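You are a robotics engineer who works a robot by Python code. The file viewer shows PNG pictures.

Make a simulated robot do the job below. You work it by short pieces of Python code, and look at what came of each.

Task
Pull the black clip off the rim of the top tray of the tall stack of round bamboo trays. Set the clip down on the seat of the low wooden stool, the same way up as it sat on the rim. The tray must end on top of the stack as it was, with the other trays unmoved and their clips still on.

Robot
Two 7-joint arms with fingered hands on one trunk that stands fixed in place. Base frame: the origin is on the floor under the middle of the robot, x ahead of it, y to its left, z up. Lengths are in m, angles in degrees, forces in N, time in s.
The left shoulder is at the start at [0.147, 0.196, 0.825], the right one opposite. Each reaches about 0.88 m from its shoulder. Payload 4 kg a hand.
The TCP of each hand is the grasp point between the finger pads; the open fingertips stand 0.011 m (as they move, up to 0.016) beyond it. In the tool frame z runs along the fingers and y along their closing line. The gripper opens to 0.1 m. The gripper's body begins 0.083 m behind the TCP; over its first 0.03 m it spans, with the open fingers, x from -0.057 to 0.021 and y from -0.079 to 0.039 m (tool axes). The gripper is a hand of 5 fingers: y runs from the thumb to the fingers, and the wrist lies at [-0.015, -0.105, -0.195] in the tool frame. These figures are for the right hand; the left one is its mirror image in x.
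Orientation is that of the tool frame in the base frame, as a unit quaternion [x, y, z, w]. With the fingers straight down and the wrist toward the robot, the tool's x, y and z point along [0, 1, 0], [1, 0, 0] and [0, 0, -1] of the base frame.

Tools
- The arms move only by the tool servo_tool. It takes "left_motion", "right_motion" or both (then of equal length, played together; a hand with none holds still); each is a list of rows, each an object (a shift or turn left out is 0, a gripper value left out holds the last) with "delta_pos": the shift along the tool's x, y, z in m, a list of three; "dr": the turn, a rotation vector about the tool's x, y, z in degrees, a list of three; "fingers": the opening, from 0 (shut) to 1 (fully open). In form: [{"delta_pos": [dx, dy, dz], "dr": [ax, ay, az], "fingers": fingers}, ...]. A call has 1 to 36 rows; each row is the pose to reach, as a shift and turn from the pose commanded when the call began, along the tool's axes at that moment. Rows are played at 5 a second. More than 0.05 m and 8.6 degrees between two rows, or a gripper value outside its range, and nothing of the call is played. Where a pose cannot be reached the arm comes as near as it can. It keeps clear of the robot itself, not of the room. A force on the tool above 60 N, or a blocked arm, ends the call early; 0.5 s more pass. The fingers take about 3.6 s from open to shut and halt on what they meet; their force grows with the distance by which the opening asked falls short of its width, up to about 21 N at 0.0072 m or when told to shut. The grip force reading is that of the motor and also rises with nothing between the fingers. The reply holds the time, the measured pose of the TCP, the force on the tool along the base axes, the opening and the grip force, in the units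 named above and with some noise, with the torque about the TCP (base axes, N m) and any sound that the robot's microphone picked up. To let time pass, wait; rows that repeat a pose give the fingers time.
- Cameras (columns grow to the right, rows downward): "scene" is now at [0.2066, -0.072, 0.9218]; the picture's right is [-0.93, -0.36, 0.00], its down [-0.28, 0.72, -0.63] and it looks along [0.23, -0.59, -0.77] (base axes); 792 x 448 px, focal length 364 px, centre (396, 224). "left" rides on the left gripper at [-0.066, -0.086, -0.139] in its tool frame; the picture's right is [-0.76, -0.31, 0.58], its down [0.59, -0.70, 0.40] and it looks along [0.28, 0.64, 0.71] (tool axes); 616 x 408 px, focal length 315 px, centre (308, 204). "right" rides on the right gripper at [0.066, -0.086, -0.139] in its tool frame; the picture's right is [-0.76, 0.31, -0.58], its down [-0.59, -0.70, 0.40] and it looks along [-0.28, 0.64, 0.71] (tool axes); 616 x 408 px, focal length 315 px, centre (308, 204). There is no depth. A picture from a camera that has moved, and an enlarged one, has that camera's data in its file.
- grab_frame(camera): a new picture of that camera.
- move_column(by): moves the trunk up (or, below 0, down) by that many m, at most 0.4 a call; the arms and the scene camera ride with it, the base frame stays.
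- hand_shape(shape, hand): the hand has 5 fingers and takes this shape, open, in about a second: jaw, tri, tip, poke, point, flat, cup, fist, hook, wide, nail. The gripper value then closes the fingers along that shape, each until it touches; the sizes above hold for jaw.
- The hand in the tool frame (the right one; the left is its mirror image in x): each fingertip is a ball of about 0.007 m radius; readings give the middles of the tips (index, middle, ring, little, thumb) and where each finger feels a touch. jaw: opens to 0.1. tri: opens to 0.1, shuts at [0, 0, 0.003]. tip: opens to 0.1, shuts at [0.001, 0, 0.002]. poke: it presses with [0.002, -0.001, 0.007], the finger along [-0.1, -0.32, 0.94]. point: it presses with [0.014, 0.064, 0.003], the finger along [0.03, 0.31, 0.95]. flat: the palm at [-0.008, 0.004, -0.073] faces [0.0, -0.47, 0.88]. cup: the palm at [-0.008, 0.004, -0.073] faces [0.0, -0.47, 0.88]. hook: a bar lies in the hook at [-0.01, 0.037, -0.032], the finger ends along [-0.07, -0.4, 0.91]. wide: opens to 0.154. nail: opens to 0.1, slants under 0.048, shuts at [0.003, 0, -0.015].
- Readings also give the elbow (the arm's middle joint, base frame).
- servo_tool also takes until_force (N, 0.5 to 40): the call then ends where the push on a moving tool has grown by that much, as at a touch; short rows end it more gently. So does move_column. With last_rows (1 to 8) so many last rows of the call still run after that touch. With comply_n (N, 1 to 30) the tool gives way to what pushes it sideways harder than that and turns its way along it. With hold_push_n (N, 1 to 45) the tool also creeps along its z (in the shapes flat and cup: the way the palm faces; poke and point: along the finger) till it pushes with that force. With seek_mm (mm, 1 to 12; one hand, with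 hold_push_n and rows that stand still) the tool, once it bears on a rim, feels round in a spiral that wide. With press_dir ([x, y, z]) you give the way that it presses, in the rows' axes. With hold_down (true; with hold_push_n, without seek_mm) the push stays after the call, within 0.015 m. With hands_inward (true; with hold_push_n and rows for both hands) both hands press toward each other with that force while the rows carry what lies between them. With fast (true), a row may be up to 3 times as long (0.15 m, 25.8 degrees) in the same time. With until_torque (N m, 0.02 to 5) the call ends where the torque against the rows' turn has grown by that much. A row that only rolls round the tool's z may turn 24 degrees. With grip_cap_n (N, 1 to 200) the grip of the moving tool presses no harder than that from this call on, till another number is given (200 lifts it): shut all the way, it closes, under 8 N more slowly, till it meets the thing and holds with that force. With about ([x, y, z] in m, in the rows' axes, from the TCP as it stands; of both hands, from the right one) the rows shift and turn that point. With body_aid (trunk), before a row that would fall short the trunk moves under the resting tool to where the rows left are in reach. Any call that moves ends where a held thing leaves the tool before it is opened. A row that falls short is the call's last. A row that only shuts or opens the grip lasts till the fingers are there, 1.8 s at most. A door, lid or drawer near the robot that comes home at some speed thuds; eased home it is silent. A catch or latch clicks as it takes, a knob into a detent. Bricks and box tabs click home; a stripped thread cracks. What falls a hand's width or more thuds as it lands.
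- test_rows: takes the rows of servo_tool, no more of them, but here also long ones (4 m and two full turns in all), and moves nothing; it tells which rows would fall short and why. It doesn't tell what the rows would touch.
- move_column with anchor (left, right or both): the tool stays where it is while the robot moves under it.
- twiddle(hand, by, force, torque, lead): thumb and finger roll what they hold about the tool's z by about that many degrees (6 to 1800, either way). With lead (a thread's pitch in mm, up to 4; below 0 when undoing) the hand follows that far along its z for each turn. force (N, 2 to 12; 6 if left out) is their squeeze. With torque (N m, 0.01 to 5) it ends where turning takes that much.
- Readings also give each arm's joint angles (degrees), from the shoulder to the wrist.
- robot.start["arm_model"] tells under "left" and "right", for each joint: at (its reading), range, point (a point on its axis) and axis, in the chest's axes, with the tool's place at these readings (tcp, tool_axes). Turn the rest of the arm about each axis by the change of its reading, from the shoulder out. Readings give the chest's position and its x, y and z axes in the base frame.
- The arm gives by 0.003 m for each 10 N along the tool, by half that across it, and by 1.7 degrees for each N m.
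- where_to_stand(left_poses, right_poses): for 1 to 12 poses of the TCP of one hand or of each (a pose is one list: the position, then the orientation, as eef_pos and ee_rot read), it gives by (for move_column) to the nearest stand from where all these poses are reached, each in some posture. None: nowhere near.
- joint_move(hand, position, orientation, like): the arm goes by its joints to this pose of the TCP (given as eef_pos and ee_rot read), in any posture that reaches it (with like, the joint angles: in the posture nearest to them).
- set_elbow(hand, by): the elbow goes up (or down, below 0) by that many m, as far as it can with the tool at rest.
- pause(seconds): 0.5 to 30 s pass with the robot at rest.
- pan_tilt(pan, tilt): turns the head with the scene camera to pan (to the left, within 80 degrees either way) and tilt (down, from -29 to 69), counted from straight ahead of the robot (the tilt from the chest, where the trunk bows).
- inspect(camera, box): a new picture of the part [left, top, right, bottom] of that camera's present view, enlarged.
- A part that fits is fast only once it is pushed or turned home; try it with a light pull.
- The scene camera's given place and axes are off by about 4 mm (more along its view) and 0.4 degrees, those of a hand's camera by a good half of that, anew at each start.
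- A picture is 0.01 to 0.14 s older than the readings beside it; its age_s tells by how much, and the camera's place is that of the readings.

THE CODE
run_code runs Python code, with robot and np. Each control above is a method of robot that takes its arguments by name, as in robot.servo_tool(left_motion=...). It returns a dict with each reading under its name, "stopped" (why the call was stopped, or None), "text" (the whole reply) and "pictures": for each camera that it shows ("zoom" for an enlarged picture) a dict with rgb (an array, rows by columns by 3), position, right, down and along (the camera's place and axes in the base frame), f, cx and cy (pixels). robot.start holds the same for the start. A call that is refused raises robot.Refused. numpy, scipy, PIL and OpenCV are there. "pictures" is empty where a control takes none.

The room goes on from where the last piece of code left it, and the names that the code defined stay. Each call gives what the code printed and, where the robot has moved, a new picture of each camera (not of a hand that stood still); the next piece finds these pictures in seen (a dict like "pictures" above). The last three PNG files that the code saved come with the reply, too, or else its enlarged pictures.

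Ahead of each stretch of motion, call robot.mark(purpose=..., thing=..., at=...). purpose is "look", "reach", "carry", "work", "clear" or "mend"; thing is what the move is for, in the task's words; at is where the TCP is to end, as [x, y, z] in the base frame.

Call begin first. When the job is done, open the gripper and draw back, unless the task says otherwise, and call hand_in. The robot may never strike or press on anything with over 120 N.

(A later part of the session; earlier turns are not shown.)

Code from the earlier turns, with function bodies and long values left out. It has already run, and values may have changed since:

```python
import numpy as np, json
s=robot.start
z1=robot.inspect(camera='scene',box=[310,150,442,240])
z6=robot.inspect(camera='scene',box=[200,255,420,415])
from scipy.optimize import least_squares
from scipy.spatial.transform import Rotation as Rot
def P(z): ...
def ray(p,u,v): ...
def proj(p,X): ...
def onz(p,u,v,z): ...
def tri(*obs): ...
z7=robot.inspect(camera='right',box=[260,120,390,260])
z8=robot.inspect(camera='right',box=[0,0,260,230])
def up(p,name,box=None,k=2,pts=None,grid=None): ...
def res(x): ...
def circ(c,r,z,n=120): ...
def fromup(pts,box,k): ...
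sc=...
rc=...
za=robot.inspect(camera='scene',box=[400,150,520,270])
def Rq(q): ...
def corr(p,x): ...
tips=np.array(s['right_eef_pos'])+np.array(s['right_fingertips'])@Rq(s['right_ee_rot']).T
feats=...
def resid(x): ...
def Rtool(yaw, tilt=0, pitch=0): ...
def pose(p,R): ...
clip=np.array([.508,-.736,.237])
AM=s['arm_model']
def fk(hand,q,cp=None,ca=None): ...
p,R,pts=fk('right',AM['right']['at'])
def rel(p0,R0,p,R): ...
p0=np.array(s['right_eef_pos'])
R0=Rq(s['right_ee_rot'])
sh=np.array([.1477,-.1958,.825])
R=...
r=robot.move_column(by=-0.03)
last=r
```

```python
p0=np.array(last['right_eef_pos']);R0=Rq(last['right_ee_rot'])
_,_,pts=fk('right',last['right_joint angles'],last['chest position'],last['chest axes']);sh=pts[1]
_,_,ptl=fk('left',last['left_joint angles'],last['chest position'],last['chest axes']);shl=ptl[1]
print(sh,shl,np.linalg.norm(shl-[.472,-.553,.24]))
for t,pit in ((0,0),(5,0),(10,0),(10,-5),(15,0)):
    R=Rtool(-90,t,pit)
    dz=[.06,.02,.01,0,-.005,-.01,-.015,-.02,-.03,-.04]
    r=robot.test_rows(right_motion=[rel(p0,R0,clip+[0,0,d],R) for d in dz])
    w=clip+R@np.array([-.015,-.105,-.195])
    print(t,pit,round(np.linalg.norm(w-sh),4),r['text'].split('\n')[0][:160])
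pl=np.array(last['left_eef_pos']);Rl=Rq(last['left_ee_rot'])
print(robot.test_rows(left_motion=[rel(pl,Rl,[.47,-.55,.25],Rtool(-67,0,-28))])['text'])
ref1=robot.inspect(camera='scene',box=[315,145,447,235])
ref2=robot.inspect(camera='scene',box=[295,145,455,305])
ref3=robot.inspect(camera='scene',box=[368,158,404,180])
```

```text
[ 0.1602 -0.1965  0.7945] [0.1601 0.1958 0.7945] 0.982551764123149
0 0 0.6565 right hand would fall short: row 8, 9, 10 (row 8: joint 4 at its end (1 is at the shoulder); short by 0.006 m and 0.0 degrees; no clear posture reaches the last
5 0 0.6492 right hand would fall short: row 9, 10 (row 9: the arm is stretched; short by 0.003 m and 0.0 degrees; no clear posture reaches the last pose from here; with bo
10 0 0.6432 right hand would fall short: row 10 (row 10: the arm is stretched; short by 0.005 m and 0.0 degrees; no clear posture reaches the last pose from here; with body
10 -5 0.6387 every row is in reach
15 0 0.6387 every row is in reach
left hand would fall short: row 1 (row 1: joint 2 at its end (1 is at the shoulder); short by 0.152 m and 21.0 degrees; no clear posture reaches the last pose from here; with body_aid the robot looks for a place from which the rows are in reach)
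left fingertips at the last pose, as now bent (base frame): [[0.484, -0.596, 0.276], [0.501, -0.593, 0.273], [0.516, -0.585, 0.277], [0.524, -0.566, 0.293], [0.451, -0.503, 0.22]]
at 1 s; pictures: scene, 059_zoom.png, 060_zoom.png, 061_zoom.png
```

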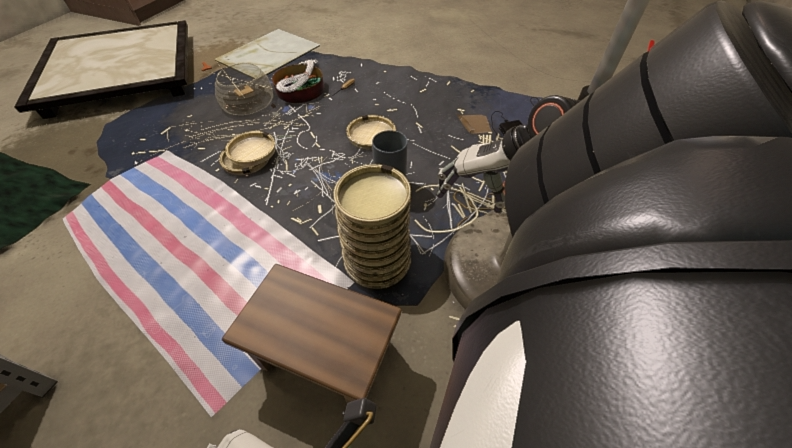

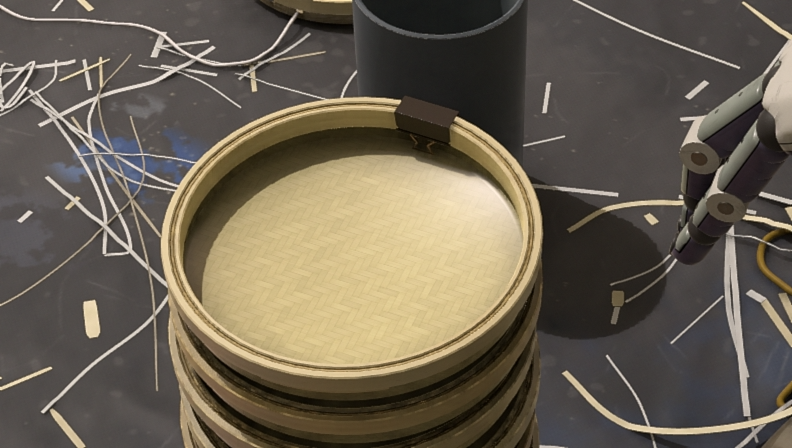

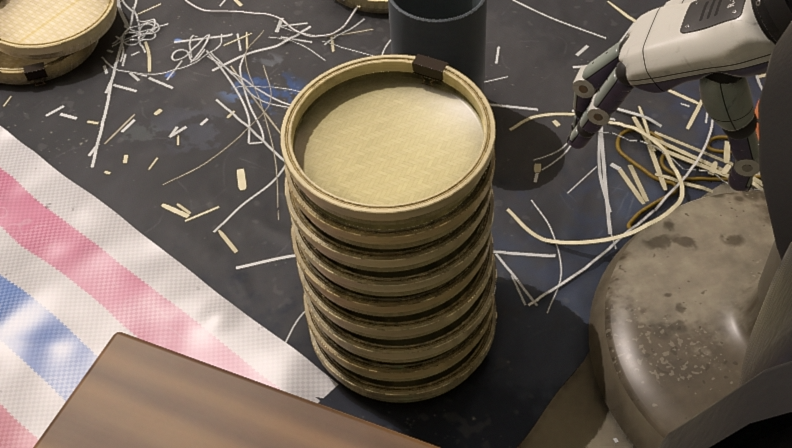

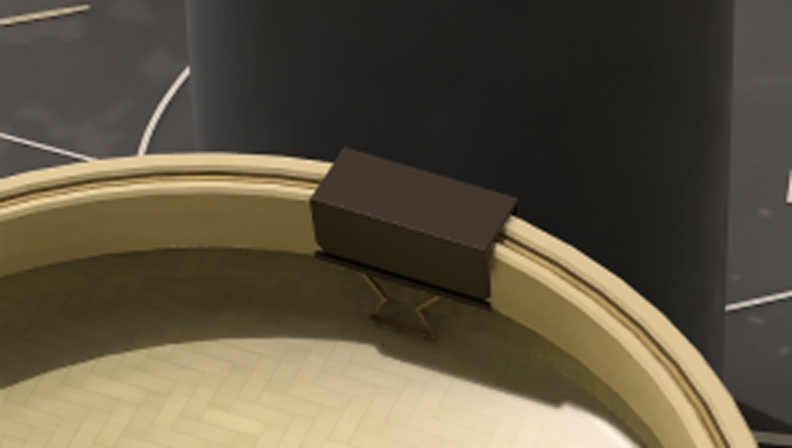

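```python
from scipy.spatial.transform import Slerp
cmd={'right':(p0.copy(),R0.copy()),'left':(pl.copy(),Rl.copy())}
def path(hand,p1,R1,n,f0=None,f1=None,arc=None,ease=True):
    pa,Ra=cmd[hand];sl=Slerp([0,1],Rot.from_matrix([Ra,R1]));rows=[]
    for i in range(1,n+1):
        t=i/n;u=t*t*(3-2*t) if ease else t
        p=pa+(np.array(p1)-pa)*u
        if arc is not None:p=p+np.array(arc)*4*u*(1-u)
        row=rel(pa,Ra,p,sl(u).as_matrix())
        if f1 is not None:row['fingers']=float(f1 if f0 is None else f0+(f1-f0)*min(1,t*1.2))
        rows.append(row)
    return rows
def show(r,h='right'):
    print('\n'.join(l for l in r['text'].split('\n') if not l.startswith(('left_' if h=='right' else 'right_','chest axes','head','trunk'))));print('stopped',r['stopped'])
def go(hand,p1,R1,n,f0=None,f1=None,arc=None,ease=True,hold=0,**kw):
    global last
    rows=path(hand,p1,R1,n,f0,f1,arc,ease);rows+= [dict(rows[-1]) for _ in range(hold)]
    r=robot.servo_tool(**{hand+'_motion':rows},**kw);last=r
    if r['stopped']: cmd[hand]=(np.array(r[hand+'_eef_pos']),Rq(r[hand+'_ee_rot']))
    else: cmd[hand]=(np.array(p1,float),R1.copy())
    return r
Rg=Rtool(-91.5,6,0)
pre=np.array([.508,-.736,.29])
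t=robot.test_rows(right_motion=path('right',pre,Rg,18,arc=[0,0,.015]));print(t['text'])
if 'every row' in t['text']:
    robot.mark(purpose='reach',thing='black clip on the top tray',at=[float(v) for v in pre])
    r=robot.hand_shape(shape='tri',hand='right');show(r)
    r=go('right',pre,Rg,18,1,.4,arc=[0,0,.015]);show(r)
    h1=robot.inspect(camera='right',box=[180,150,380,330])
    h1s=robot.inspect(camera='scene',box=[315,130,447,220])
```

```text
every row is in reach
right fingertips at the last pose, as now bent (base frame): [[0.513, -0.791, 0.292], [0.497, -0.793, 0.286], [0.479, -0.792, 0.288], [0.462, -0.788, 0.307], [0.511, -0.678, 0.288]]
clock: 1.9
right_eef_pos: [0.2696, -0.5665, 0.3755]
right_ee_rot: [0.707, 0.707, -0.001, -0.002]
right_ft_force: [-0.5, 0.3, -0.5]
right_moment: [-0.01, 0.01, -0.02]
right_width: 0.0995
right_grip_force: 0.1
right_shape: tri
right_fingertips: [[0.0084, 0.0557, 0.0002], [-0.0089, 0.0566, 0.0046], [-0.0242, -0.0146, -0.0344], [-0.0336, -0.0131, -0.0411], [-0.0003, -0.0583, 0.002]]
right_joint angles: [-31.4, 29.6, 55.2, 106.1, 84.4, -52.1, -44.1]
right_elbow: [-0.0805, -0.3854, 0.6362]
chest position: [0.1428, -0.0004, 0.8036]
stopped None
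clock: 6.0
right_eef_pos: [0.5079, -0.7365, 0.2899]
right_ee_rot: [0.999, -0.011, 0.053, 0.001]
right_ft_force: [-0.5, -0.4, 0.6]
right_moment: [-0.02, -0.03, 0.01]
right_width: 0.0395
right_grip_force: 0.1
right_shape: tri
right_fingertips: [[0.0081, 0.027, 0.0033], [-0.0089, 0.0273, 0.0039], [-0.0226, -0.0174, -0.0402], [-0.0333, -0.0156, -0.048], [-0.0001, -0.0284, 0.0035]]
right_joint angles: [43.0, 35.6, 29.8, 51.8, -6.6, -57.8, 59.8]
right_elbow: [0.2548, -0.4078, 0.5385]
right joints allow a turn about the tool's z of: [30.0, -70.0]
chest position: [0.1428, -0.0004, 0.8036]
stopped None
at 6 s; pictures: scene, right, 066_zoom.png, 067_zoom.png
```

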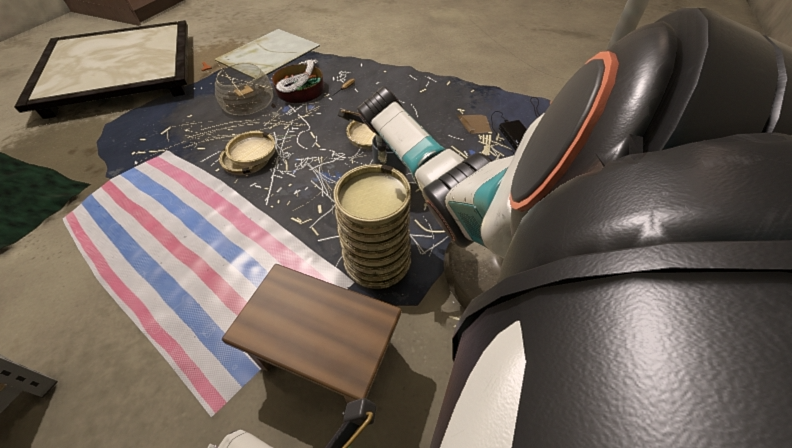

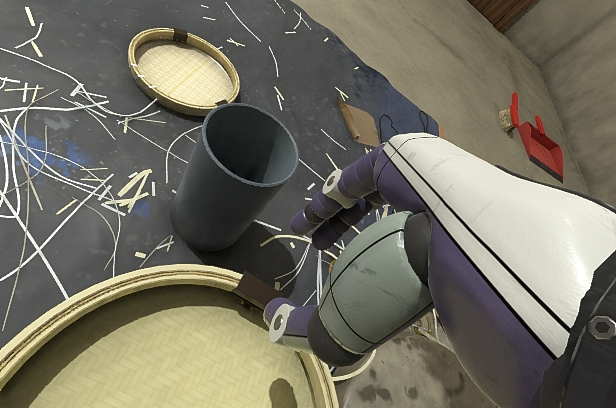

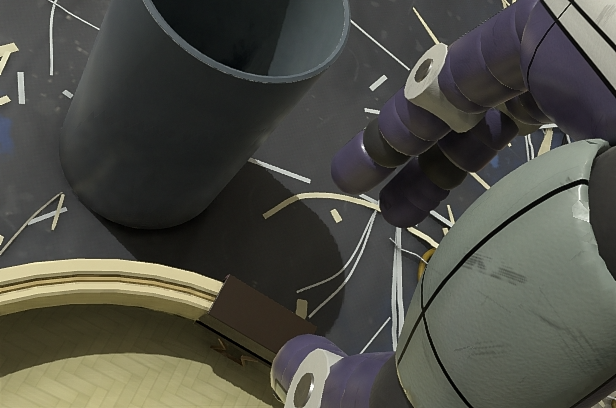

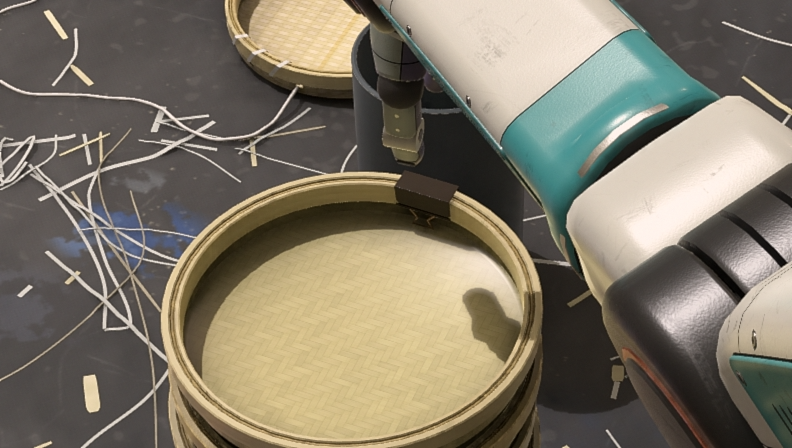

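```python
preR=last
h2=robot.inspect(camera='right',box=[215,260,305,330])
h3=robot.inspect(camera='right',box=[0,200,345,408])
h4=robot.inspect(camera='scene',box=[362,146,412,180])
```

```text
at 6 s; pictures: 069_zoom.png, 070_zoom.png, 071_zoom.png
```

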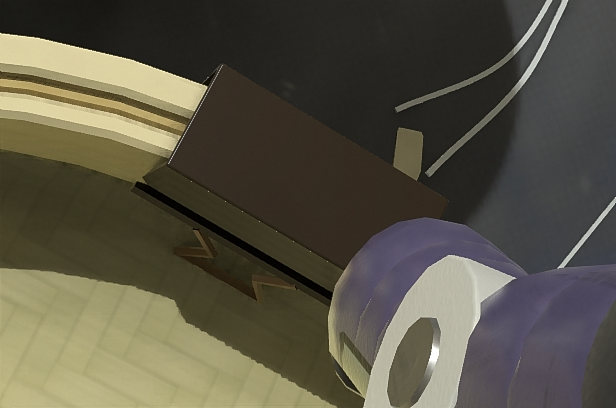

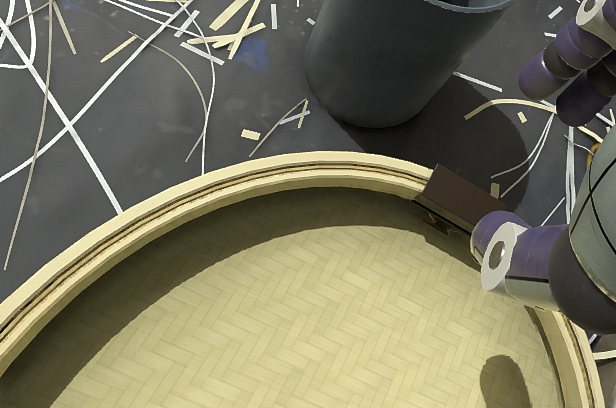

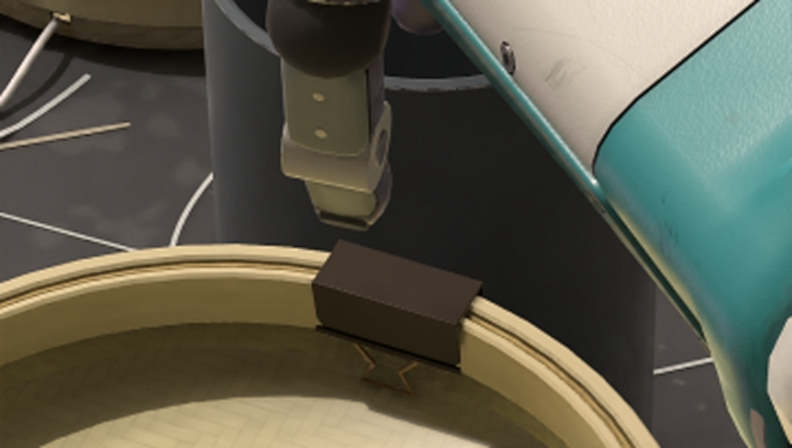

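```python
def corrc(p,x):
    q=dict(p);B=np.array([p['right'],p['down'],p['along']]).T
    q['position']=p['position']+B@x[:3];B2=B@Rot.from_rotvec(x[3:6]).as_matrix()
    q['right'],q['down'],q['along']=B2.T;return q
def tipsw(r,h='right'): return np.array(r[h+'_eef_pos'])+np.array(r[h+'_fingertips'])@Rq(r[h+'_ee_rot']).T
print(tri((P(ref3),346,148),(P(h2),222,64)),tri((P(ref3),518,200),(P(h2),449,201)),tri((P(ref3),311,198),(P(h2),168,165)))
print(proj(P(h1),tipsw(preR)),proj(P(h4),tipsw(preR)[4]))
ff=[(a,b) for a,b,_ in feats]+[((ref1,611,285),(h2,396,109)),((ref1,569,230),(h1,265,216)),((ref1,651,219),(h1,336,215)),((ref1,697,90),(h1,378,82)),((ref1,617,194),(h1,309,180))]
for a,b in ff[7:]: print(tri((P(a[0]),*a[1:]),(P(b[0]),*b[1:])))
def clipc(x):
    c=x[:3];e1=np.array([np.cos(x[3]),np.sin(x[3]),0]);e2=np.array([-e1[1],e1[0],0]);L,W=x[4]/2,x[5]/2
    return np.array([c+L*e1-W*e2,c-L*e1-W*e2,c-L*e1+W*e2,c+L*e1+W*e2])
hc=[(3,336),(50,288),(100,250),(150,219),(200,195),(250,178),(300,167),(350,165),(400,172),(571,326),(592,375)]
def resid(x):
    cs,cr=x[:6],x[6:12]; r=[]
    r+=list(cs[:3]/[.003,.003,.006])+list(cs[3:]/np.radians(.3))+list(cr[:3]/[.002,.002,.003])+list(cr[3:]/np.radians(.2))
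    for a,b in ff:
        A=onz(corrc(P(a[0]),cs),*a[1:],x[24]);B=onz(corrc(P(b[0]),cr),*b[1:],x[24])
        r+=list((A-B)[:2]/.002)
    c=x[12:15];rad=x[15];n=np.array([x[16],x[17],1]);n=n/np.linalg.norm(n)
    for p,pts in ((corrc(P(z1),cs),sc),(corrc(P(z7),cr),rc),(corrc(P(h3),cr),hc)):
        for u,v in pts:
            o,d=ray(p,u,v);X=o+d*((c-o)@n)/(d@n)
            r.append((np.linalg.norm(X-c)-rad)/.001)
    K=clipc(x[18:24])
    r+=list(((proj(corrc(P(ref3),cs),K)-[(346,148),(518,200),(486,251),(311,198)])/3).ravel())
    r+=list(((proj(corrc(P(h2),cr),K[[0,1,3]])-[(222,64),(449,201),(168,165)])/3).ravel())
    r+=list((proj(corrc(P(h4),cs),tipsw(preR)[4])-[356,192])/6)
    r+=list((proj(corrc(P(h1),cr),tipsw(preR)[0])-[355,168])/4)
    r+=list((proj(corrc(P(za),cs),tips[4])-[507,220])/4)+list((proj(corrc(P(za),cs),tips[0])-[292,162])/4)
    r.append((x[24]-.003)/.005)
    return np.array(r)
f=least_squares(resid,np.r_[np.zeros(12),.507,-.64,.24,.09,0,0,.507,-.735,.24,0,.032,.014,0],x_scale=.01)
BA=f.x;print(BA,np.round(f.fun,1));print(np.sqrt(np.diag(np.linalg.inv(f.jac.T@f.jac))))
```

```text
(array([ 0.5235, -0.7424,  0.2394]), [0.002957435989092673, 0.0029574359890928805]) (array([ 0.492 , -0.7415,  0.2388]), [0.0027947725201890156, 0.0027947725201890147]) (array([ 0.524 , -0.7287,  0.2398]), [0.00285067605625047, 0.002850676056250436])
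[[360.9068 161.3621]
 [407.0575 196.8435]
 [534.9238 338.8018]
 [604.2784 350.8519]
 [309.5979 368.4255]] [323.8084 192.8637]
(array([ 0.4332, -0.8636,  0.0032]), [0.003015649900560506, 0.0030156499005607163])
(array([ 0.4757, -0.9005,  0.0043]), [0.002885373503801705, 0.0028853735038017487])
(array([ 0.4273, -0.9334,  0.0013]), [0.003026894418852195, 0.0030268944188521518])
(array([ 0.4363, -1.0744, -0.0014]), [0.0032109578815959407, 0.0032109578815961498])
(array([ 0.4568, -0.9478,  0.0013]), [0.0032352682522926645, 0.003235268252292514])
[-0.003  -0.0016 -0.0006 -0.0025 -0.0023 -0.0032  0.001  -0.0008 -0.0037
  0.0014  0.0006 -0.0011  0.513  -0.6416  0.2399  0.09   -0.0005  0.0289
  0.5103 -0.7316  0.2426 -0.0351  0.0314  0.0133  0.0075] [-1.  -0.5 -0.1 -0.5 -0.4 -0.6  0.5 -0.4 -1.2  0.4  0.2 -0.3 -0.8 -0.5
  0.2 -0.2 -0.  -0.4  0.2  0.1  0.4  0.1  1.   0.1  0.5 -0.1  0.2  0.1
  0.6  0.1  0.   0.2  0.1 -0.1  0.   0.   0.1  0.9  0.5  0.2 -0.4 -0.2
  0.3  0.1 -0.3 -0.4 -0.2  0.7  1.4  1.5  0.5 -0.8 -0.5  0.4  0.2 -0.2
  0.2 -0.2 -0.7 -0.4  0.   0.5  0.6 -1.4 -0.2 -0.8 -0.2  0.2 -0.2 -0.6
 -1.  -0.6 -0.  -0.2 -0.2 -0.2 -0.1  0.4  0.6  0.6 -0.7  1.  -0.5  0.3
  0.   0.2 -0.3 -0.  -0.1  0.2  0.2 -0.1  0.2 -0.1  0.2 -0.1 -0.4 -0.5
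  0.5 -0.9  1.1 -0.3  1.2  1.   0.9]
[0.0019 0.0019 0.0034 0.0021 0.0019 0.0029 0.0008 0.0008 0.0017 0.0021
 0.002  0.0026 0.0007 0.0007 0.0013 0.0004 0.0052 0.0058 0.0006 0.0008
 0.0013 0.0111 0.0004 0.0004 0.0023]
at 6 s; pictures: none, as the robot has not moved
```

```python
Rg=Rtool(-92,6,0)
G=np.array([.5101,-.7316,.2405])
robot.mark(purpose='reach',thing='black clip on the top tray',at=[float(v) for v in G])
r=go('right',G,Rg,9,.4,.28);show(r)
g1=robot.inspect(camera='right',box=[235,205,365,325])
g2=robot.inspect(camera='scene',box=[362,146,412,180])
K=clipc(BA[18:24])
print(proj(corrc(P(g1),BA[6:12]),K),proj(corrc(P(g1),BA[6:12]),tipsw(r)),tipsw(r))
```

```text
clock: 8.2
right_eef_pos: [0.5109, -0.7332, 0.2416]
right_ee_rot: [0.998, -0.016, 0.052, 0.001]
right_ft_force: [0.1, -0.7, -0.4]
right_moment: [0.02, -0.01, 0.0]
right_width: 0.0266
right_grip_force: 0.0
right_shape: tri
right_fingertips: [[0.009, 0.0212, 0.0034], [-0.009, 0.0216, 0.004], [-0.0235, -0.0176, -0.0411], [-0.0338, -0.0158, -0.0481], [-0.0003, -0.0218, 0.0029]]
right_joint angles: [48.6, 35.5, 26.9, 36.6, -11.1, -47.1, 64.2]
right_elbow: [0.2779, -0.4091, 0.549]
right joints allow a turn about the tool's z of: [20.0, -40.0]
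chest position: [0.1429, -0.0005, 0.8035]
stopped None
[[256.5976 129.0278]
 [408.4435 225.2636]
 [386.8692 293.3792]
 [226.453  194.8662]] [[306.6794  82.5002]
 [380.4194 137.7843]
 [584.5863 325.0102]
 [679.3818 342.3714]
 [264.1614 325.417 ]] [[ 0.5195 -0.7547  0.2392]
 [ 0.5017 -0.7545  0.2367]
 [ 0.4838 -0.7147  0.28  ]
 [ 0.4728 -0.7162  0.2859]
 [ 0.5116 -0.7114  0.2387]]
at 8 s; pictures: scene, right, 073_zoom.png, 074_zoom.png
```

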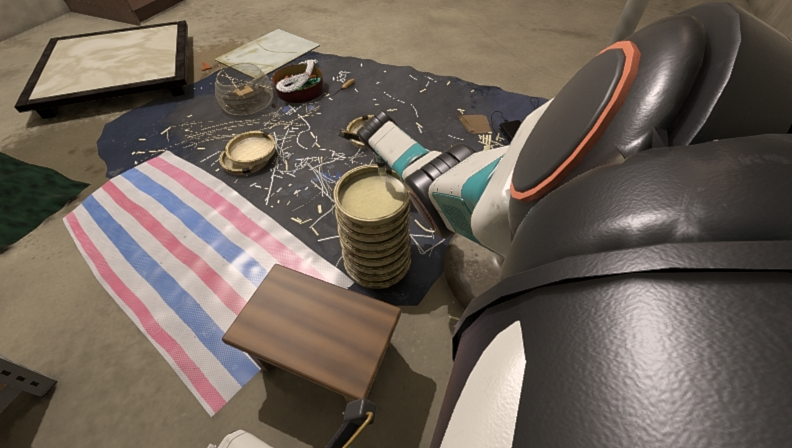

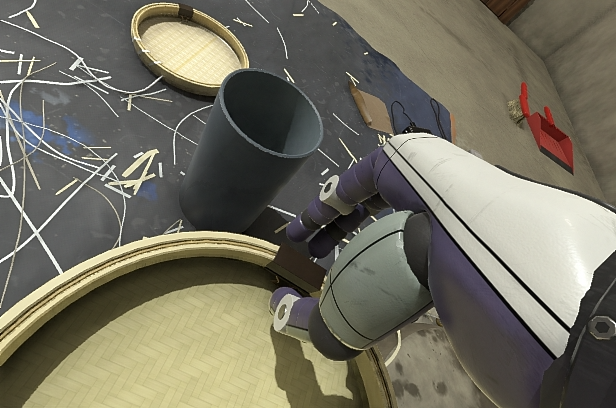

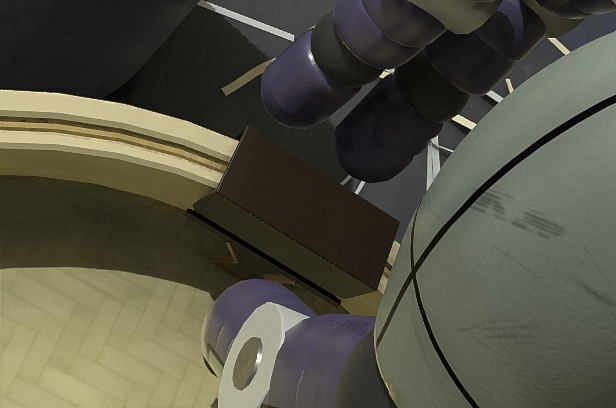

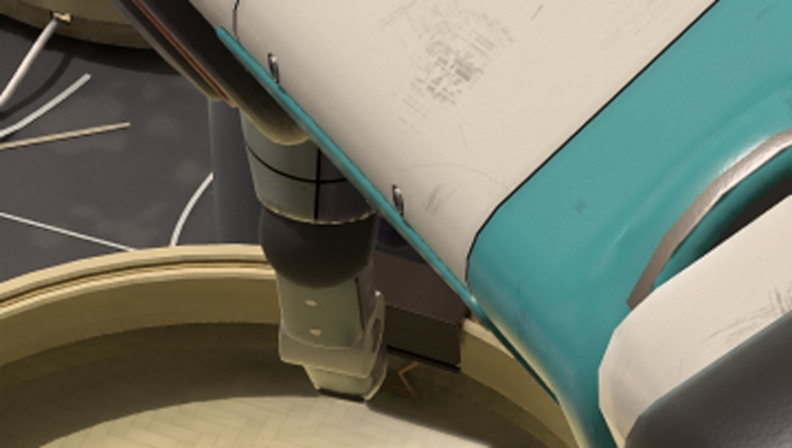

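```python
robot.mark(purpose='reach',thing='black clip on the top tray',at=[.5101,-.7311,.2402])
G=np.array([.5101,-.7311,.2402])
r=go('right',G,Rg,1,None,0.0,hold=4,grip_cap_n=6);show(r)
gripR=r
g3=robot.inspect(camera='right',box=[235,205,365,325])
g4=robot.inspect(camera='scene',box=[362,146,412,180])
g5=robot.inspect(camera='scene',box=[315,145,447,235])
```

```text
clock: 10.4
right_eef_pos: [0.5114, -0.7317, 0.2399]
right_ee_rot: [0.998, -0.016, 0.052, 0.001]
right_ft_force: [-0.6, 0.7, -0.2]
right_mean force: [-0.43, 0.14, 0.03]
right_moment: [0.01, -0.01, 0.0]
right_width: 0.0122
right_grip_force: 5.6
right_shape: tri
right_fingertips: [[0.0082, 0.0122, 0.0031], [-0.0092, 0.0113, 0.0038], [-0.0229, -0.02, -0.0525], [-0.0324, -0.0179, -0.0612], [0.0002, -0.0141, 0.0022]]
right_touch: [[0.0085, 0.0067, 0.0034], [-0.0092, 0.0061, 0.0036], -, -, [-0.0002, -0.008, 0.0018]]
right_joint angles: [48.4, 35.3, 27.0, 36.9, -11.2, -47.1, 64.3]
right_elbow: [0.2799, -0.4085, 0.551]
right joints allow a turn about the tool's z of: [20.0, -40.0]
chest position: [0.1429, -0.0005, 0.8035]
stopped None
at 11 s; pictures: scene, right, 077_zoom.png, 078_zoom.png, 079_zoom.png
```

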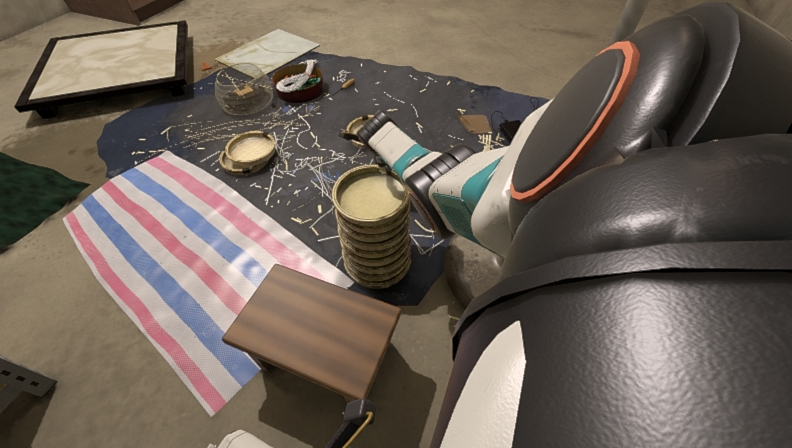

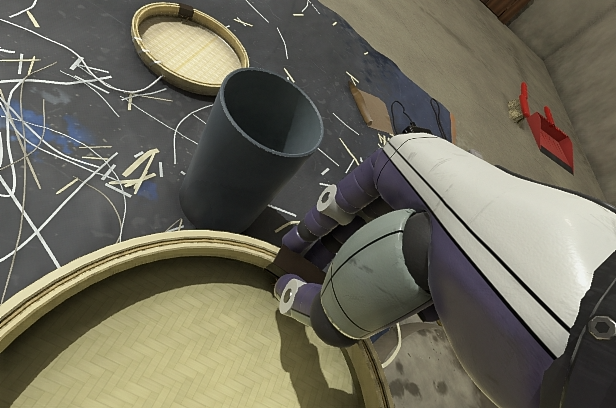

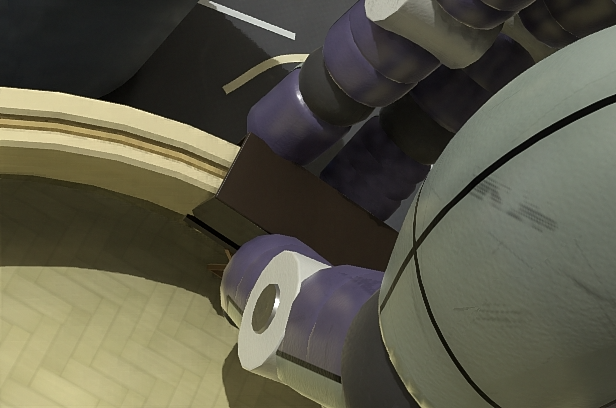

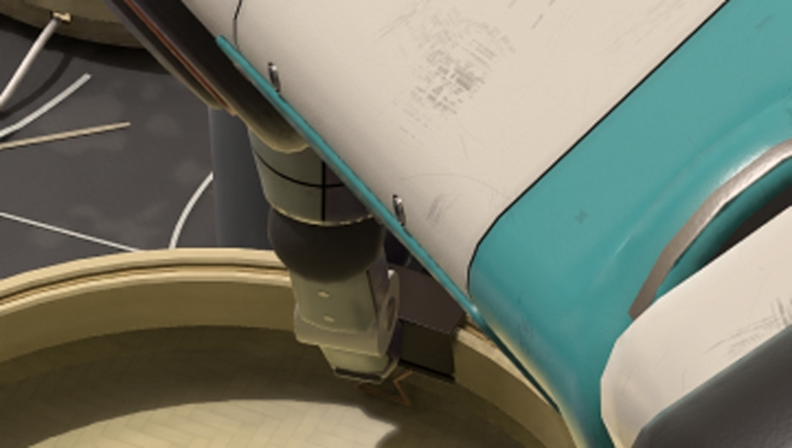

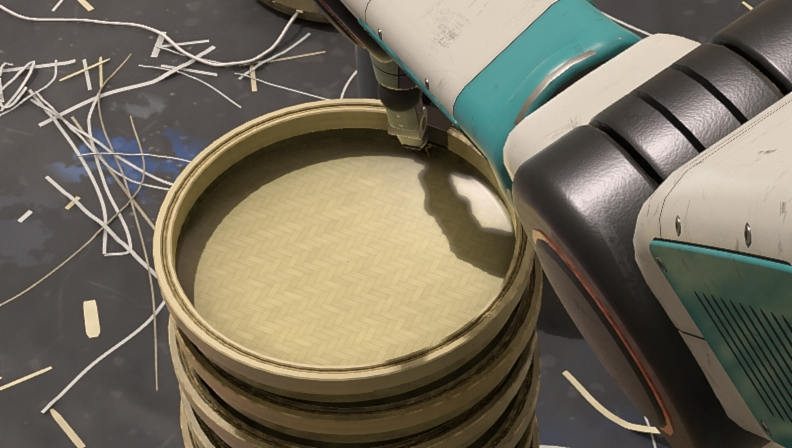

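```python
robot.mark(purpose='work',thing='black clip on the top tray',at=[.5096,-.7316,.2462])
Rg=Rtool(-91,6,0)
r=go('right',[.5096,-.7316,.2462],Rg,4,hold=4);show(r)
l3=robot.inspect(camera='right',box=[235,205,365,325])
l4=robot.inspect(camera='scene',box=[362,146,412,180])
l5=robot.inspect(camera='scene',box=[315,145,447,235])
```

```text
clock: 12.3
right_eef_pos: [0.5105, -0.7317, 0.2469]
right_ee_rot: [0.998, -0.011, 0.056, 0.0]
right_ft_force: [0.0, 0.3, -0.8]
right_mean force: [0.15, -0.09, -0.34]
right_moment: [-0.02, 0.04, -0.01]
right_width: 0.0123
right_grip_force: 6.0
right_shape: tri
right_fingertips: [[0.0082, 0.0122, 0.0031], [-0.0092, 0.0113, 0.0038], [-0.0234, -0.0192, -0.0546], [-0.0327, -0.0172, -0.0619], [0.0002, -0.0141, 0.0022]]
right_touch: [[0.0077, 0.0061, 0.0037], [-0.0091, 0.006, 0.0037], -, -, [0.0, -0.0085, 0.002]]
right_joint angles: [46.7, 35.2, 27.8, 40.2, -9.6, -48.5, 62.9]
right_elbow: [0.2702, -0.4076, 0.5426]
right joints allow a turn about the tool's z of: [20.0, -40.0]
chest position: [0.1429, -0.0005, 0.8035]
stopped None
at 12 s; pictures: scene, right, 082_zoom.png, 083_zoom.png, 084_zoom.png
```

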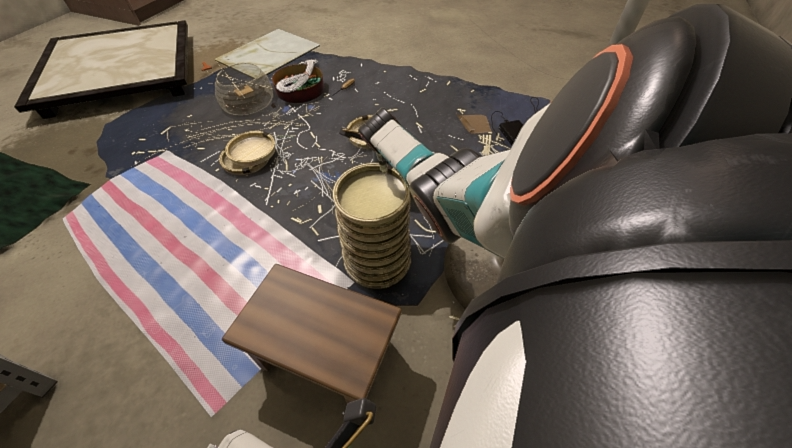

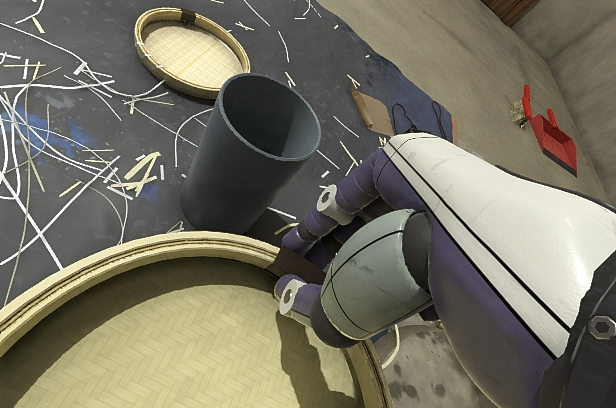

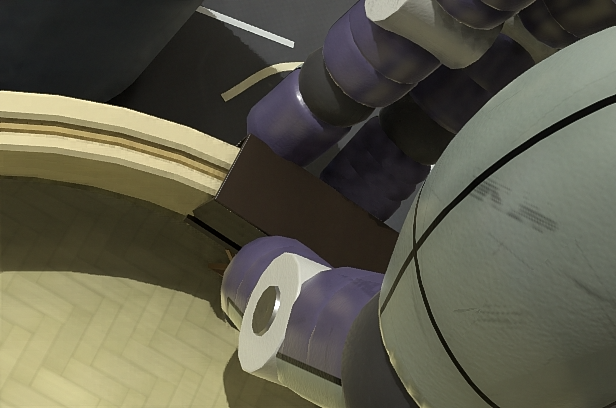

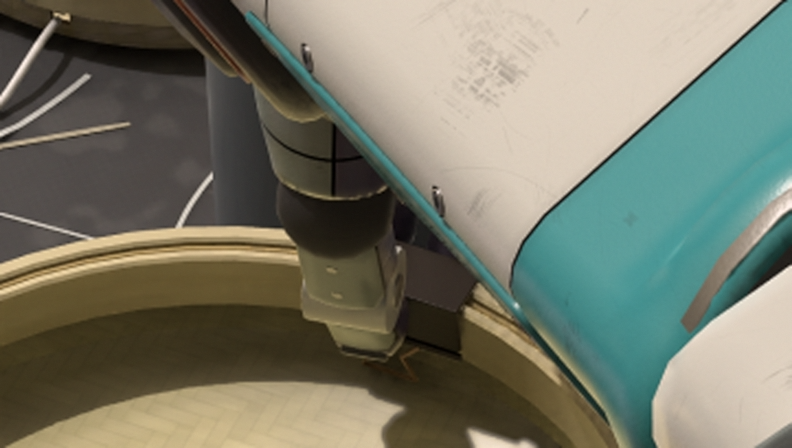

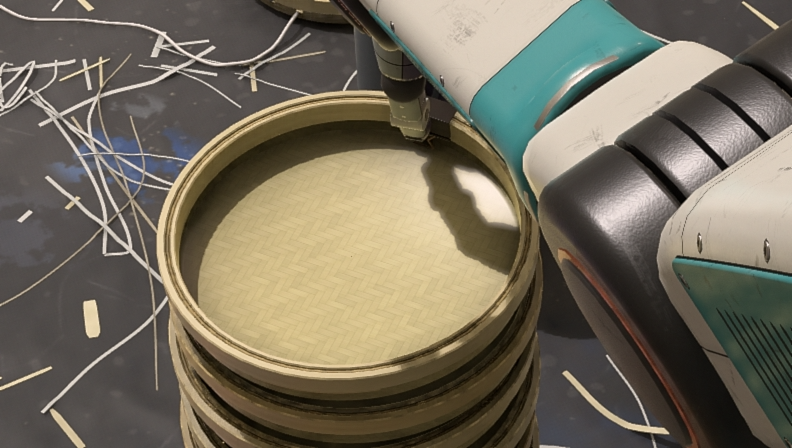

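```python
cs,cr=BA[:6],BA[6:12]
print(tri((corrc(P(z6),cs),295,40),(corrc(P(z8),cr),394,107)),tri((corrc(P(z6),cs),631,163),(corrc(P(z8),cr),148,325)))
for z in (.175,.18):
    print([onz(corrc(P(z6),cs),u,v,z) for u,v in ((294,39),(635,162),(149,243),(537,405))])
for yaw in (-91,-75,-60):
    e=np.array([np.cos(np.radians(yaw)),np.sin(np.radians(yaw)),0])
    c=np.array([.44,-.303,0])
    pa,Ra=cmd['right'];R=Rtool(yaw,6,0)
    rows=[rel(pa,Ra,pa+[0,0,.04],Ra),rel(pa,Ra,c+.09*e+[0,0,.27],R),rel(pa,Ra,c+.09*e+[0,0,.205],R),rel(pa,Ra,c+.09*e+[0,0,.27],R),rel(pa,Ra,[.59,-.31,.27],R),rel(pa,Ra,[.59,-.31,.19],R)]
    print(yaw,robot.test_rows(right_motion=rows)['text'].split('\n')[0])
    for pit in (0,-10,-20):
        RL=Rtool(yaw,0,pit);tip=c+.015*e+[0,0,.18];tcp=tip-RL@np.array([-.014,.064,.003])
        pa,Ra=cmd['left']
        print('   left',pit,robot.test_rows(left_motion=[rel(pa,Ra,tcp+[0,0,.07]-.03*e,RL),rel(pa,Ra,tcp,RL)])['text'].split('\n')[0][:200])
```

```text
(array([ 0.6515, -0.3962,  0.1806]), [0.00020430935630093373, 0.0002043093563008767]) (array([ 0.3432, -0.3988,  0.1755]), [0.0007565947938288979, 0.0007565947938289433])
[array([ 0.656 , -0.3991,  0.175 ]), array([ 0.3414, -0.4013,  0.175 ]), array([ 0.6558, -0.2066,  0.175 ]), array([ 0.3378, -0.2117,  0.175 ])]
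[array([ 0.653 , -0.3969,  0.18  ]), array([ 0.3405, -0.3991,  0.18  ]), array([ 0.6528, -0.2057,  0.18  ]), array([ 0.3369, -0.2108,  0.18  ])]
-91 every row is in reach
   left 0 every row is in reach
   left -10 every row is in reach
   left -20 every row is in reach
-75 every row is in reach
   left 0 every row is in reach
   left -10 every row is in reach
   left -20 every row is in reach
-60 every row is in reach
   left 0 every row is in reach
   left -10 every row is in reach
   left -20 every row is in reach
at 12 s; pictures: scene
```

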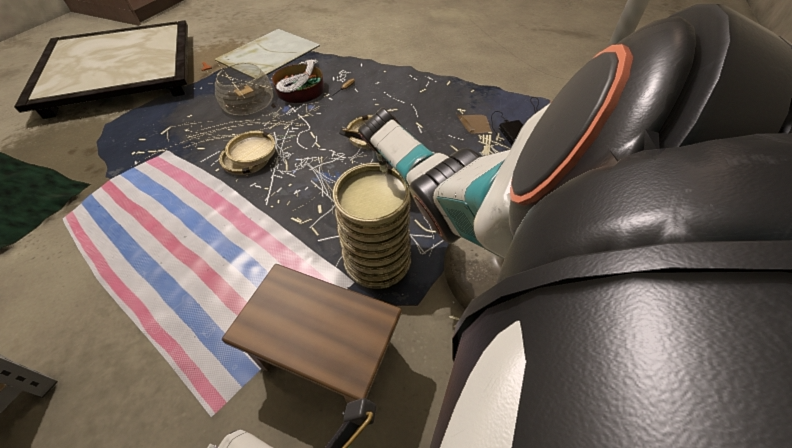

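```python
robot.mark(purpose='carry',thing='top tray with the black clip',at=[.5096,-.7316,.262])
rows=[{'fingers':0.0},{'fingers':0.0}]+path('right',[.5096,-.7316,.262],Rtool(-91,6,1),6)
r=robot.servo_tool(right_motion=rows,grip_cap_n=18);last=r;show(r)
if not r['stopped']: cmd['right']=(np.array([.5096,-.7316,.262]),Rtool(-91,6,1))
m3=robot.inspect(camera='right',box=[235,205,365,325])
m5=robot.inspect(camera='scene',box=[315,145,447,235])
```

```text
clock: 14.2
right_eef_pos: [0.5097, -0.7321, 0.2612]
right_ee_rot: [0.999, -0.008, 0.053, -0.007]
right_ft_force: [0.0, 0.8, -0.7]
right_moment: [0.0, 0.0, 0.0]
right_width: 0.0103
right_grip_force: 17.9
right_shape: tri
right_fingertips: [[0.0089, 0.0098, 0.0032], [-0.0089, 0.0099, 0.0046], [-0.0234, -0.0192, -0.0546], [-0.0327, -0.0172, -0.0619], [-0.0003, -0.0136, 0.003]]
right_touch: [[0.0091, 0.006, 0.0023], [-0.0092, 0.0052, 0.0037], -, -, [0.0004, -0.0074, 0.0018]]
right_joint angles: [45.2, 35.3, 28.8, 44.8, -7.4, -52.6, 60.4]
right_elbow: [0.2679, -0.4064, 0.5419]
right joints allow a turn about the tool's z of: [20.0, -50.0]
chest position: [0.1429, -0.0004, 0.8035]
stopped None
at 14 s; pictures: scene, right, 100_zoom.png, 101_zoom.png
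```

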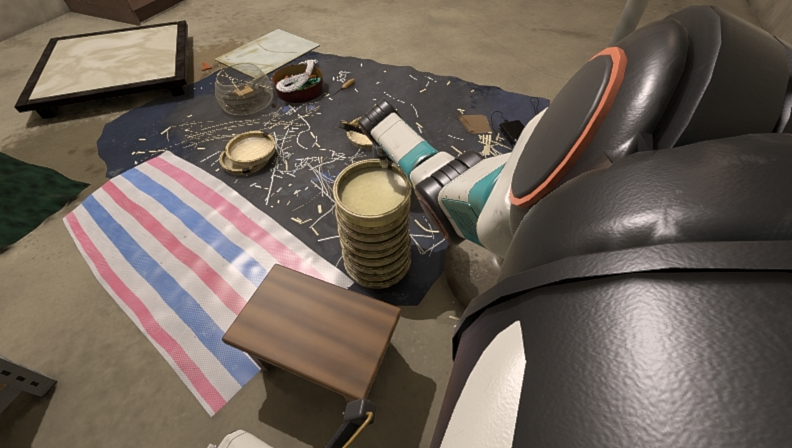

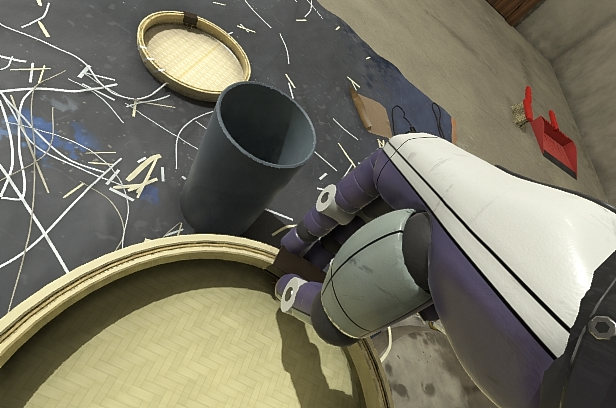

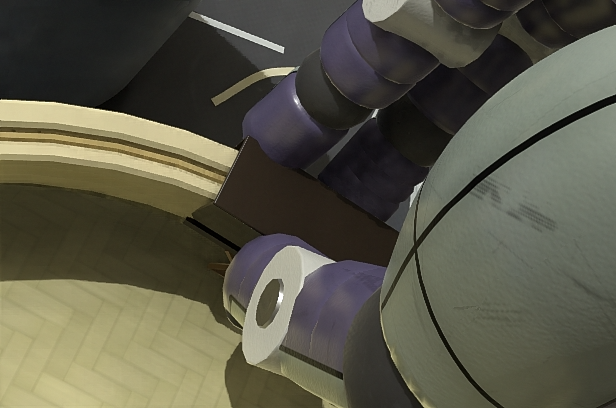

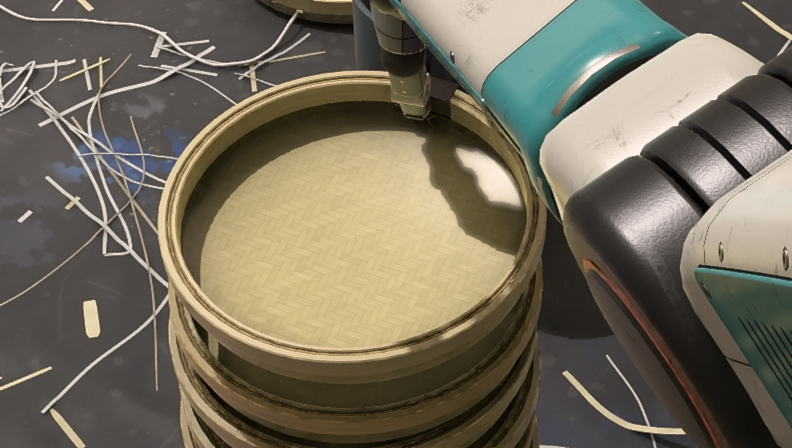

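```python
a=robot.grab_frame(camera='right')['pictures']['right']
r=robot.pause(seconds=2);show(r);hangR=r
b=robot.grab_frame(camera='right')['pictures']['right']
n3=robot.inspect(camera='right',box=[235,205,365,325])
n5=robot.inspect(camera='scene',box=[315,145,447,235])
n6=robot.inspect(camera='right',box=[0,200,345,408])
def edge(im,u,v0,v1):
    g=im['rgb'][v0:v1,u-2:u+3].astype(float);y=(g[...,0]-g[...,2]).mean(1);d=np.diff(y);i=np.argmax(d);w=np.clip(d[max(0,i-2):i+3],0,None);return v0+(w*np.arange(max(0,i-2),max(0,i-2)+len(w))).sum()/w.sum()
print([(round(edge(a,u,v-10,v+6),2),round(edge(b,u,v-10,v+6),2)) for u,v in ((10,311),(90,260),(190,235))])
```

```text
clock: 16.2
right_eef_pos: [0.5097, -0.7321, 0.2609]
right_ee_rot: [0.999, -0.008, 0.053, -0.007]
right_ft_force: [-0.1, -0.8, -0.6]
right_mean force: [0.14, -0.08, -0.29]
right_moment: [0.01, -0.01, -0.03]
right_width: 0.0103
right_grip_force: 18.2
right_shape: tri
right_fingertips: [[0.0089, 0.0098, 0.0032], [-0.0089, 0.0099, 0.0046], [-0.0234, -0.0192, -0.0546], [-0.0327, -0.0172, -0.0619], [-0.0003, -0.0136, 0.003]]
right_touch: [[0.0087, 0.0061, 0.0031], [-0.009, 0.0064, 0.0041], -, -, [-0.0001, -0.0082, 0.0022]]
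right_joint angles: [45.2, 35.3, 28.8, 44.8, -7.4, -52.5, 60.4]
right_elbow: [0.263, -0.407, 0.5434]
chest position: [0.1429, -0.0005, 0.8035]
stopped None
[(np.float64(309.84), np.float64(309.22)), (np.float64(260.7), np.float64(260.22)), (np.float64(233.4), np.float64(233.34))]
at 16 s; pictures: scene, 106_zoom.png, 107_zoom.png, 108_zoom.png
```

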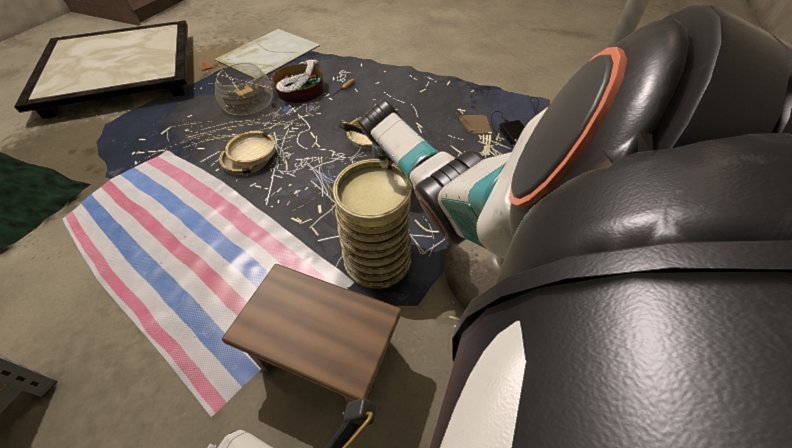

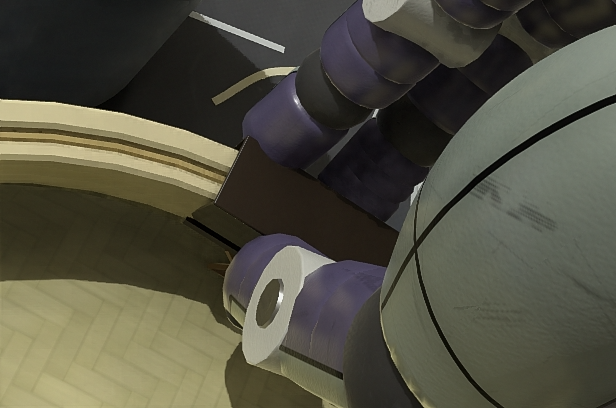

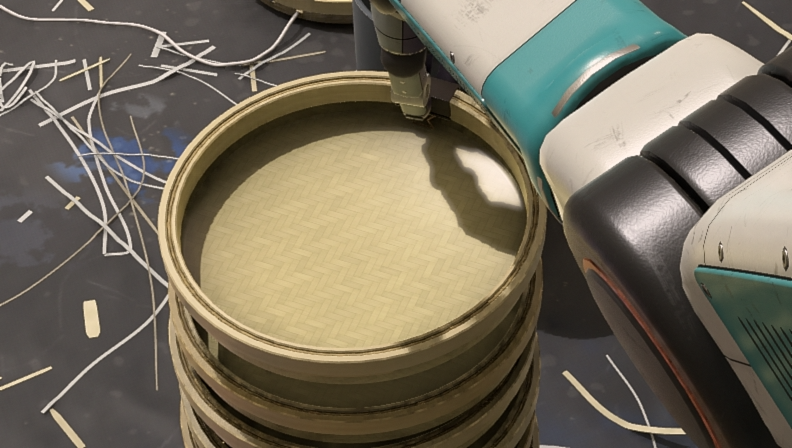

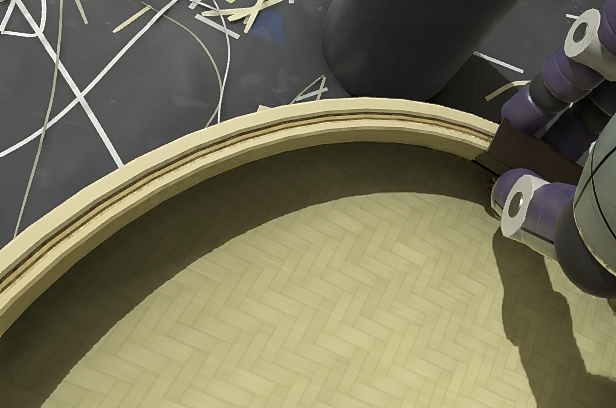

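```python
from scipy.interpolate import CubicSpline,PchipInterpolator
def spath(hand,pts,R1,n,f0=None,f1=None,rot_span=(0,1),f_span=(0,.8)):
    pa,Ra=cmd[hand];pts=np.array([pa]+[np.array(p,float) for p in pts])
    d=np.r_[0,np.cumsum(np.linalg.norm(np.diff(pts,axis=0),axis=1))];d/=d[-1]
    sp=PchipInterpolator(d,pts);sl=Slerp([0,1],Rot.from_matrix([Ra,R1]));rows=[]
    for i in range(1,n+1):
        t=i/n;u=t*t*(3-2*t)
        w=np.clip((u-rot_span[0])/(rot_span[1]-rot_span[0]),0,1)
        row=rel(pa,Ra,sp(u),sl(w).as_matrix())
        if f1 is not None:row['fingers']=float(f0+(f1-f0)*np.clip((t-f_span[0])/(f_span[1]-f_span[0]),0,1))
        rows.append(row)
    return rows
Rc=Rtool(-91,6,4.5);pc=np.array([.438,-.393,.228])
RL=Rtool(-85,0,0);pL=np.array([.42,-.14,.30])
rr=spath('right',[[.508,-.725,.278],[.498,-.68,.286],[.468,-.53,.275],[.443,-.415,.245],pc],Rc,26,rot_span=(0,.2))
rl=spath('left',[pL],RL,26)
t=robot.test_rows(right_motion=rr,left_motion=rl);print(t['text'])
if 'every row' in t['text']:
    robot.mark(purpose='carry',thing='top tray with the black clip, to the stool where the left hand can hold it',at=[float(v) for v in pc])
    r=robot.hand_shape(shape='wide',hand='left')
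    r=robot.servo_tool(right_motion=rr,left_motion=rl);last=r;print(r['text'],r['stopped'])
    if not r['stopped']: cmd['right']=(pc,Rc);cmd['left']=(pL,RL)
```

```text
every row is in reach
left fingertips at the last pose, as now bent (base frame): [[0.419, -0.195, 0.299], [0.436, -0.195, 0.296], [0.453, -0.195, 0.3], [0.467, -0.188, 0.321], [0.415, -0.082, 0.296]]
right fingertips at the last pose, as now bent (base frame): [[0.448, -0.403, 0.226], [0.431, -0.402, 0.223], [0.411, -0.378, 0.282], [0.401, -0.38, 0.288], [0.44, -0.38, 0.227]]
clock: 22.8
left_eef_pos: [0.4204, -0.1385, 0.2992]
left_ee_rot: [0.999, 0.044, 0.002, -0.001]
left_ft_force: [0.2, 0.3, -0.1]
left_moment: [-0.03, 0.01, 0.03]
left_width: 0.1539
left_grip_force: 0.0
left_shape: wide
left_fingertips: [[-0.0069, 0.083, -0.0204], [0.0109, 0.0837, -0.0156], [0.0289, 0.0835, -0.02], [0.0466, 0.0758, -0.0431], [0.0001, -0.0848, -0.0143]]
left_joint angles: [47.8, 13.8, -64.2, 102.3, 36.2, -63.3, -21.1]
left_elbow: [0.2871, 0.2516, 0.4773]
right_eef_pos: [0.4407, -0.3924, 0.2277]
right_ee_rot: [0.998, -0.006, 0.055, -0.037]
right_ft_force: [-0.1, -0.4, -1.1]
right_moment: [-0.04, -0.02, 0.01]
right_width: 0.0084
right_grip_force: 17.9
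right_shape: tri
right_fingertips: [[0.0065, 0.0109, 0.003], [-0.0089, 0.0099, 0.0046], [-0.0234, -0.0192, -0.0546], [-0.0327, -0.0172, -0.0619], [-0.0003, -0.0136, 0.003]]
right_touch: [[0.0077, 0.0063, 0.0027], [-0.009, 0.0072, 0.0049], -, -, [-0.0005, -0.008, 0.0013]]
right_joint angles: [11.1, 12.0, 7.6, 104.5, -18.9, -81.9, 91.4]
right_elbow: [0.0926, -0.2718, 0.4643]
left joints allow a turn about the tool's z of: [180.0, -80.0]
right joints allow a turn about the tool's z of: [190.0, -360.0]
trunk travel left (down, up): [0.0, 0.746]
chest position: [0.1431, -0.0004, 0.8031]
chest axes: [[0.881, 0.0, -0.4731], [0.0, 1.0, 0.0001], [0.4731, -0.0001, 0.881]]
head pan, tilt: [-68.6, 50.7] None
at 23 s; pictures: scene, right, left
```

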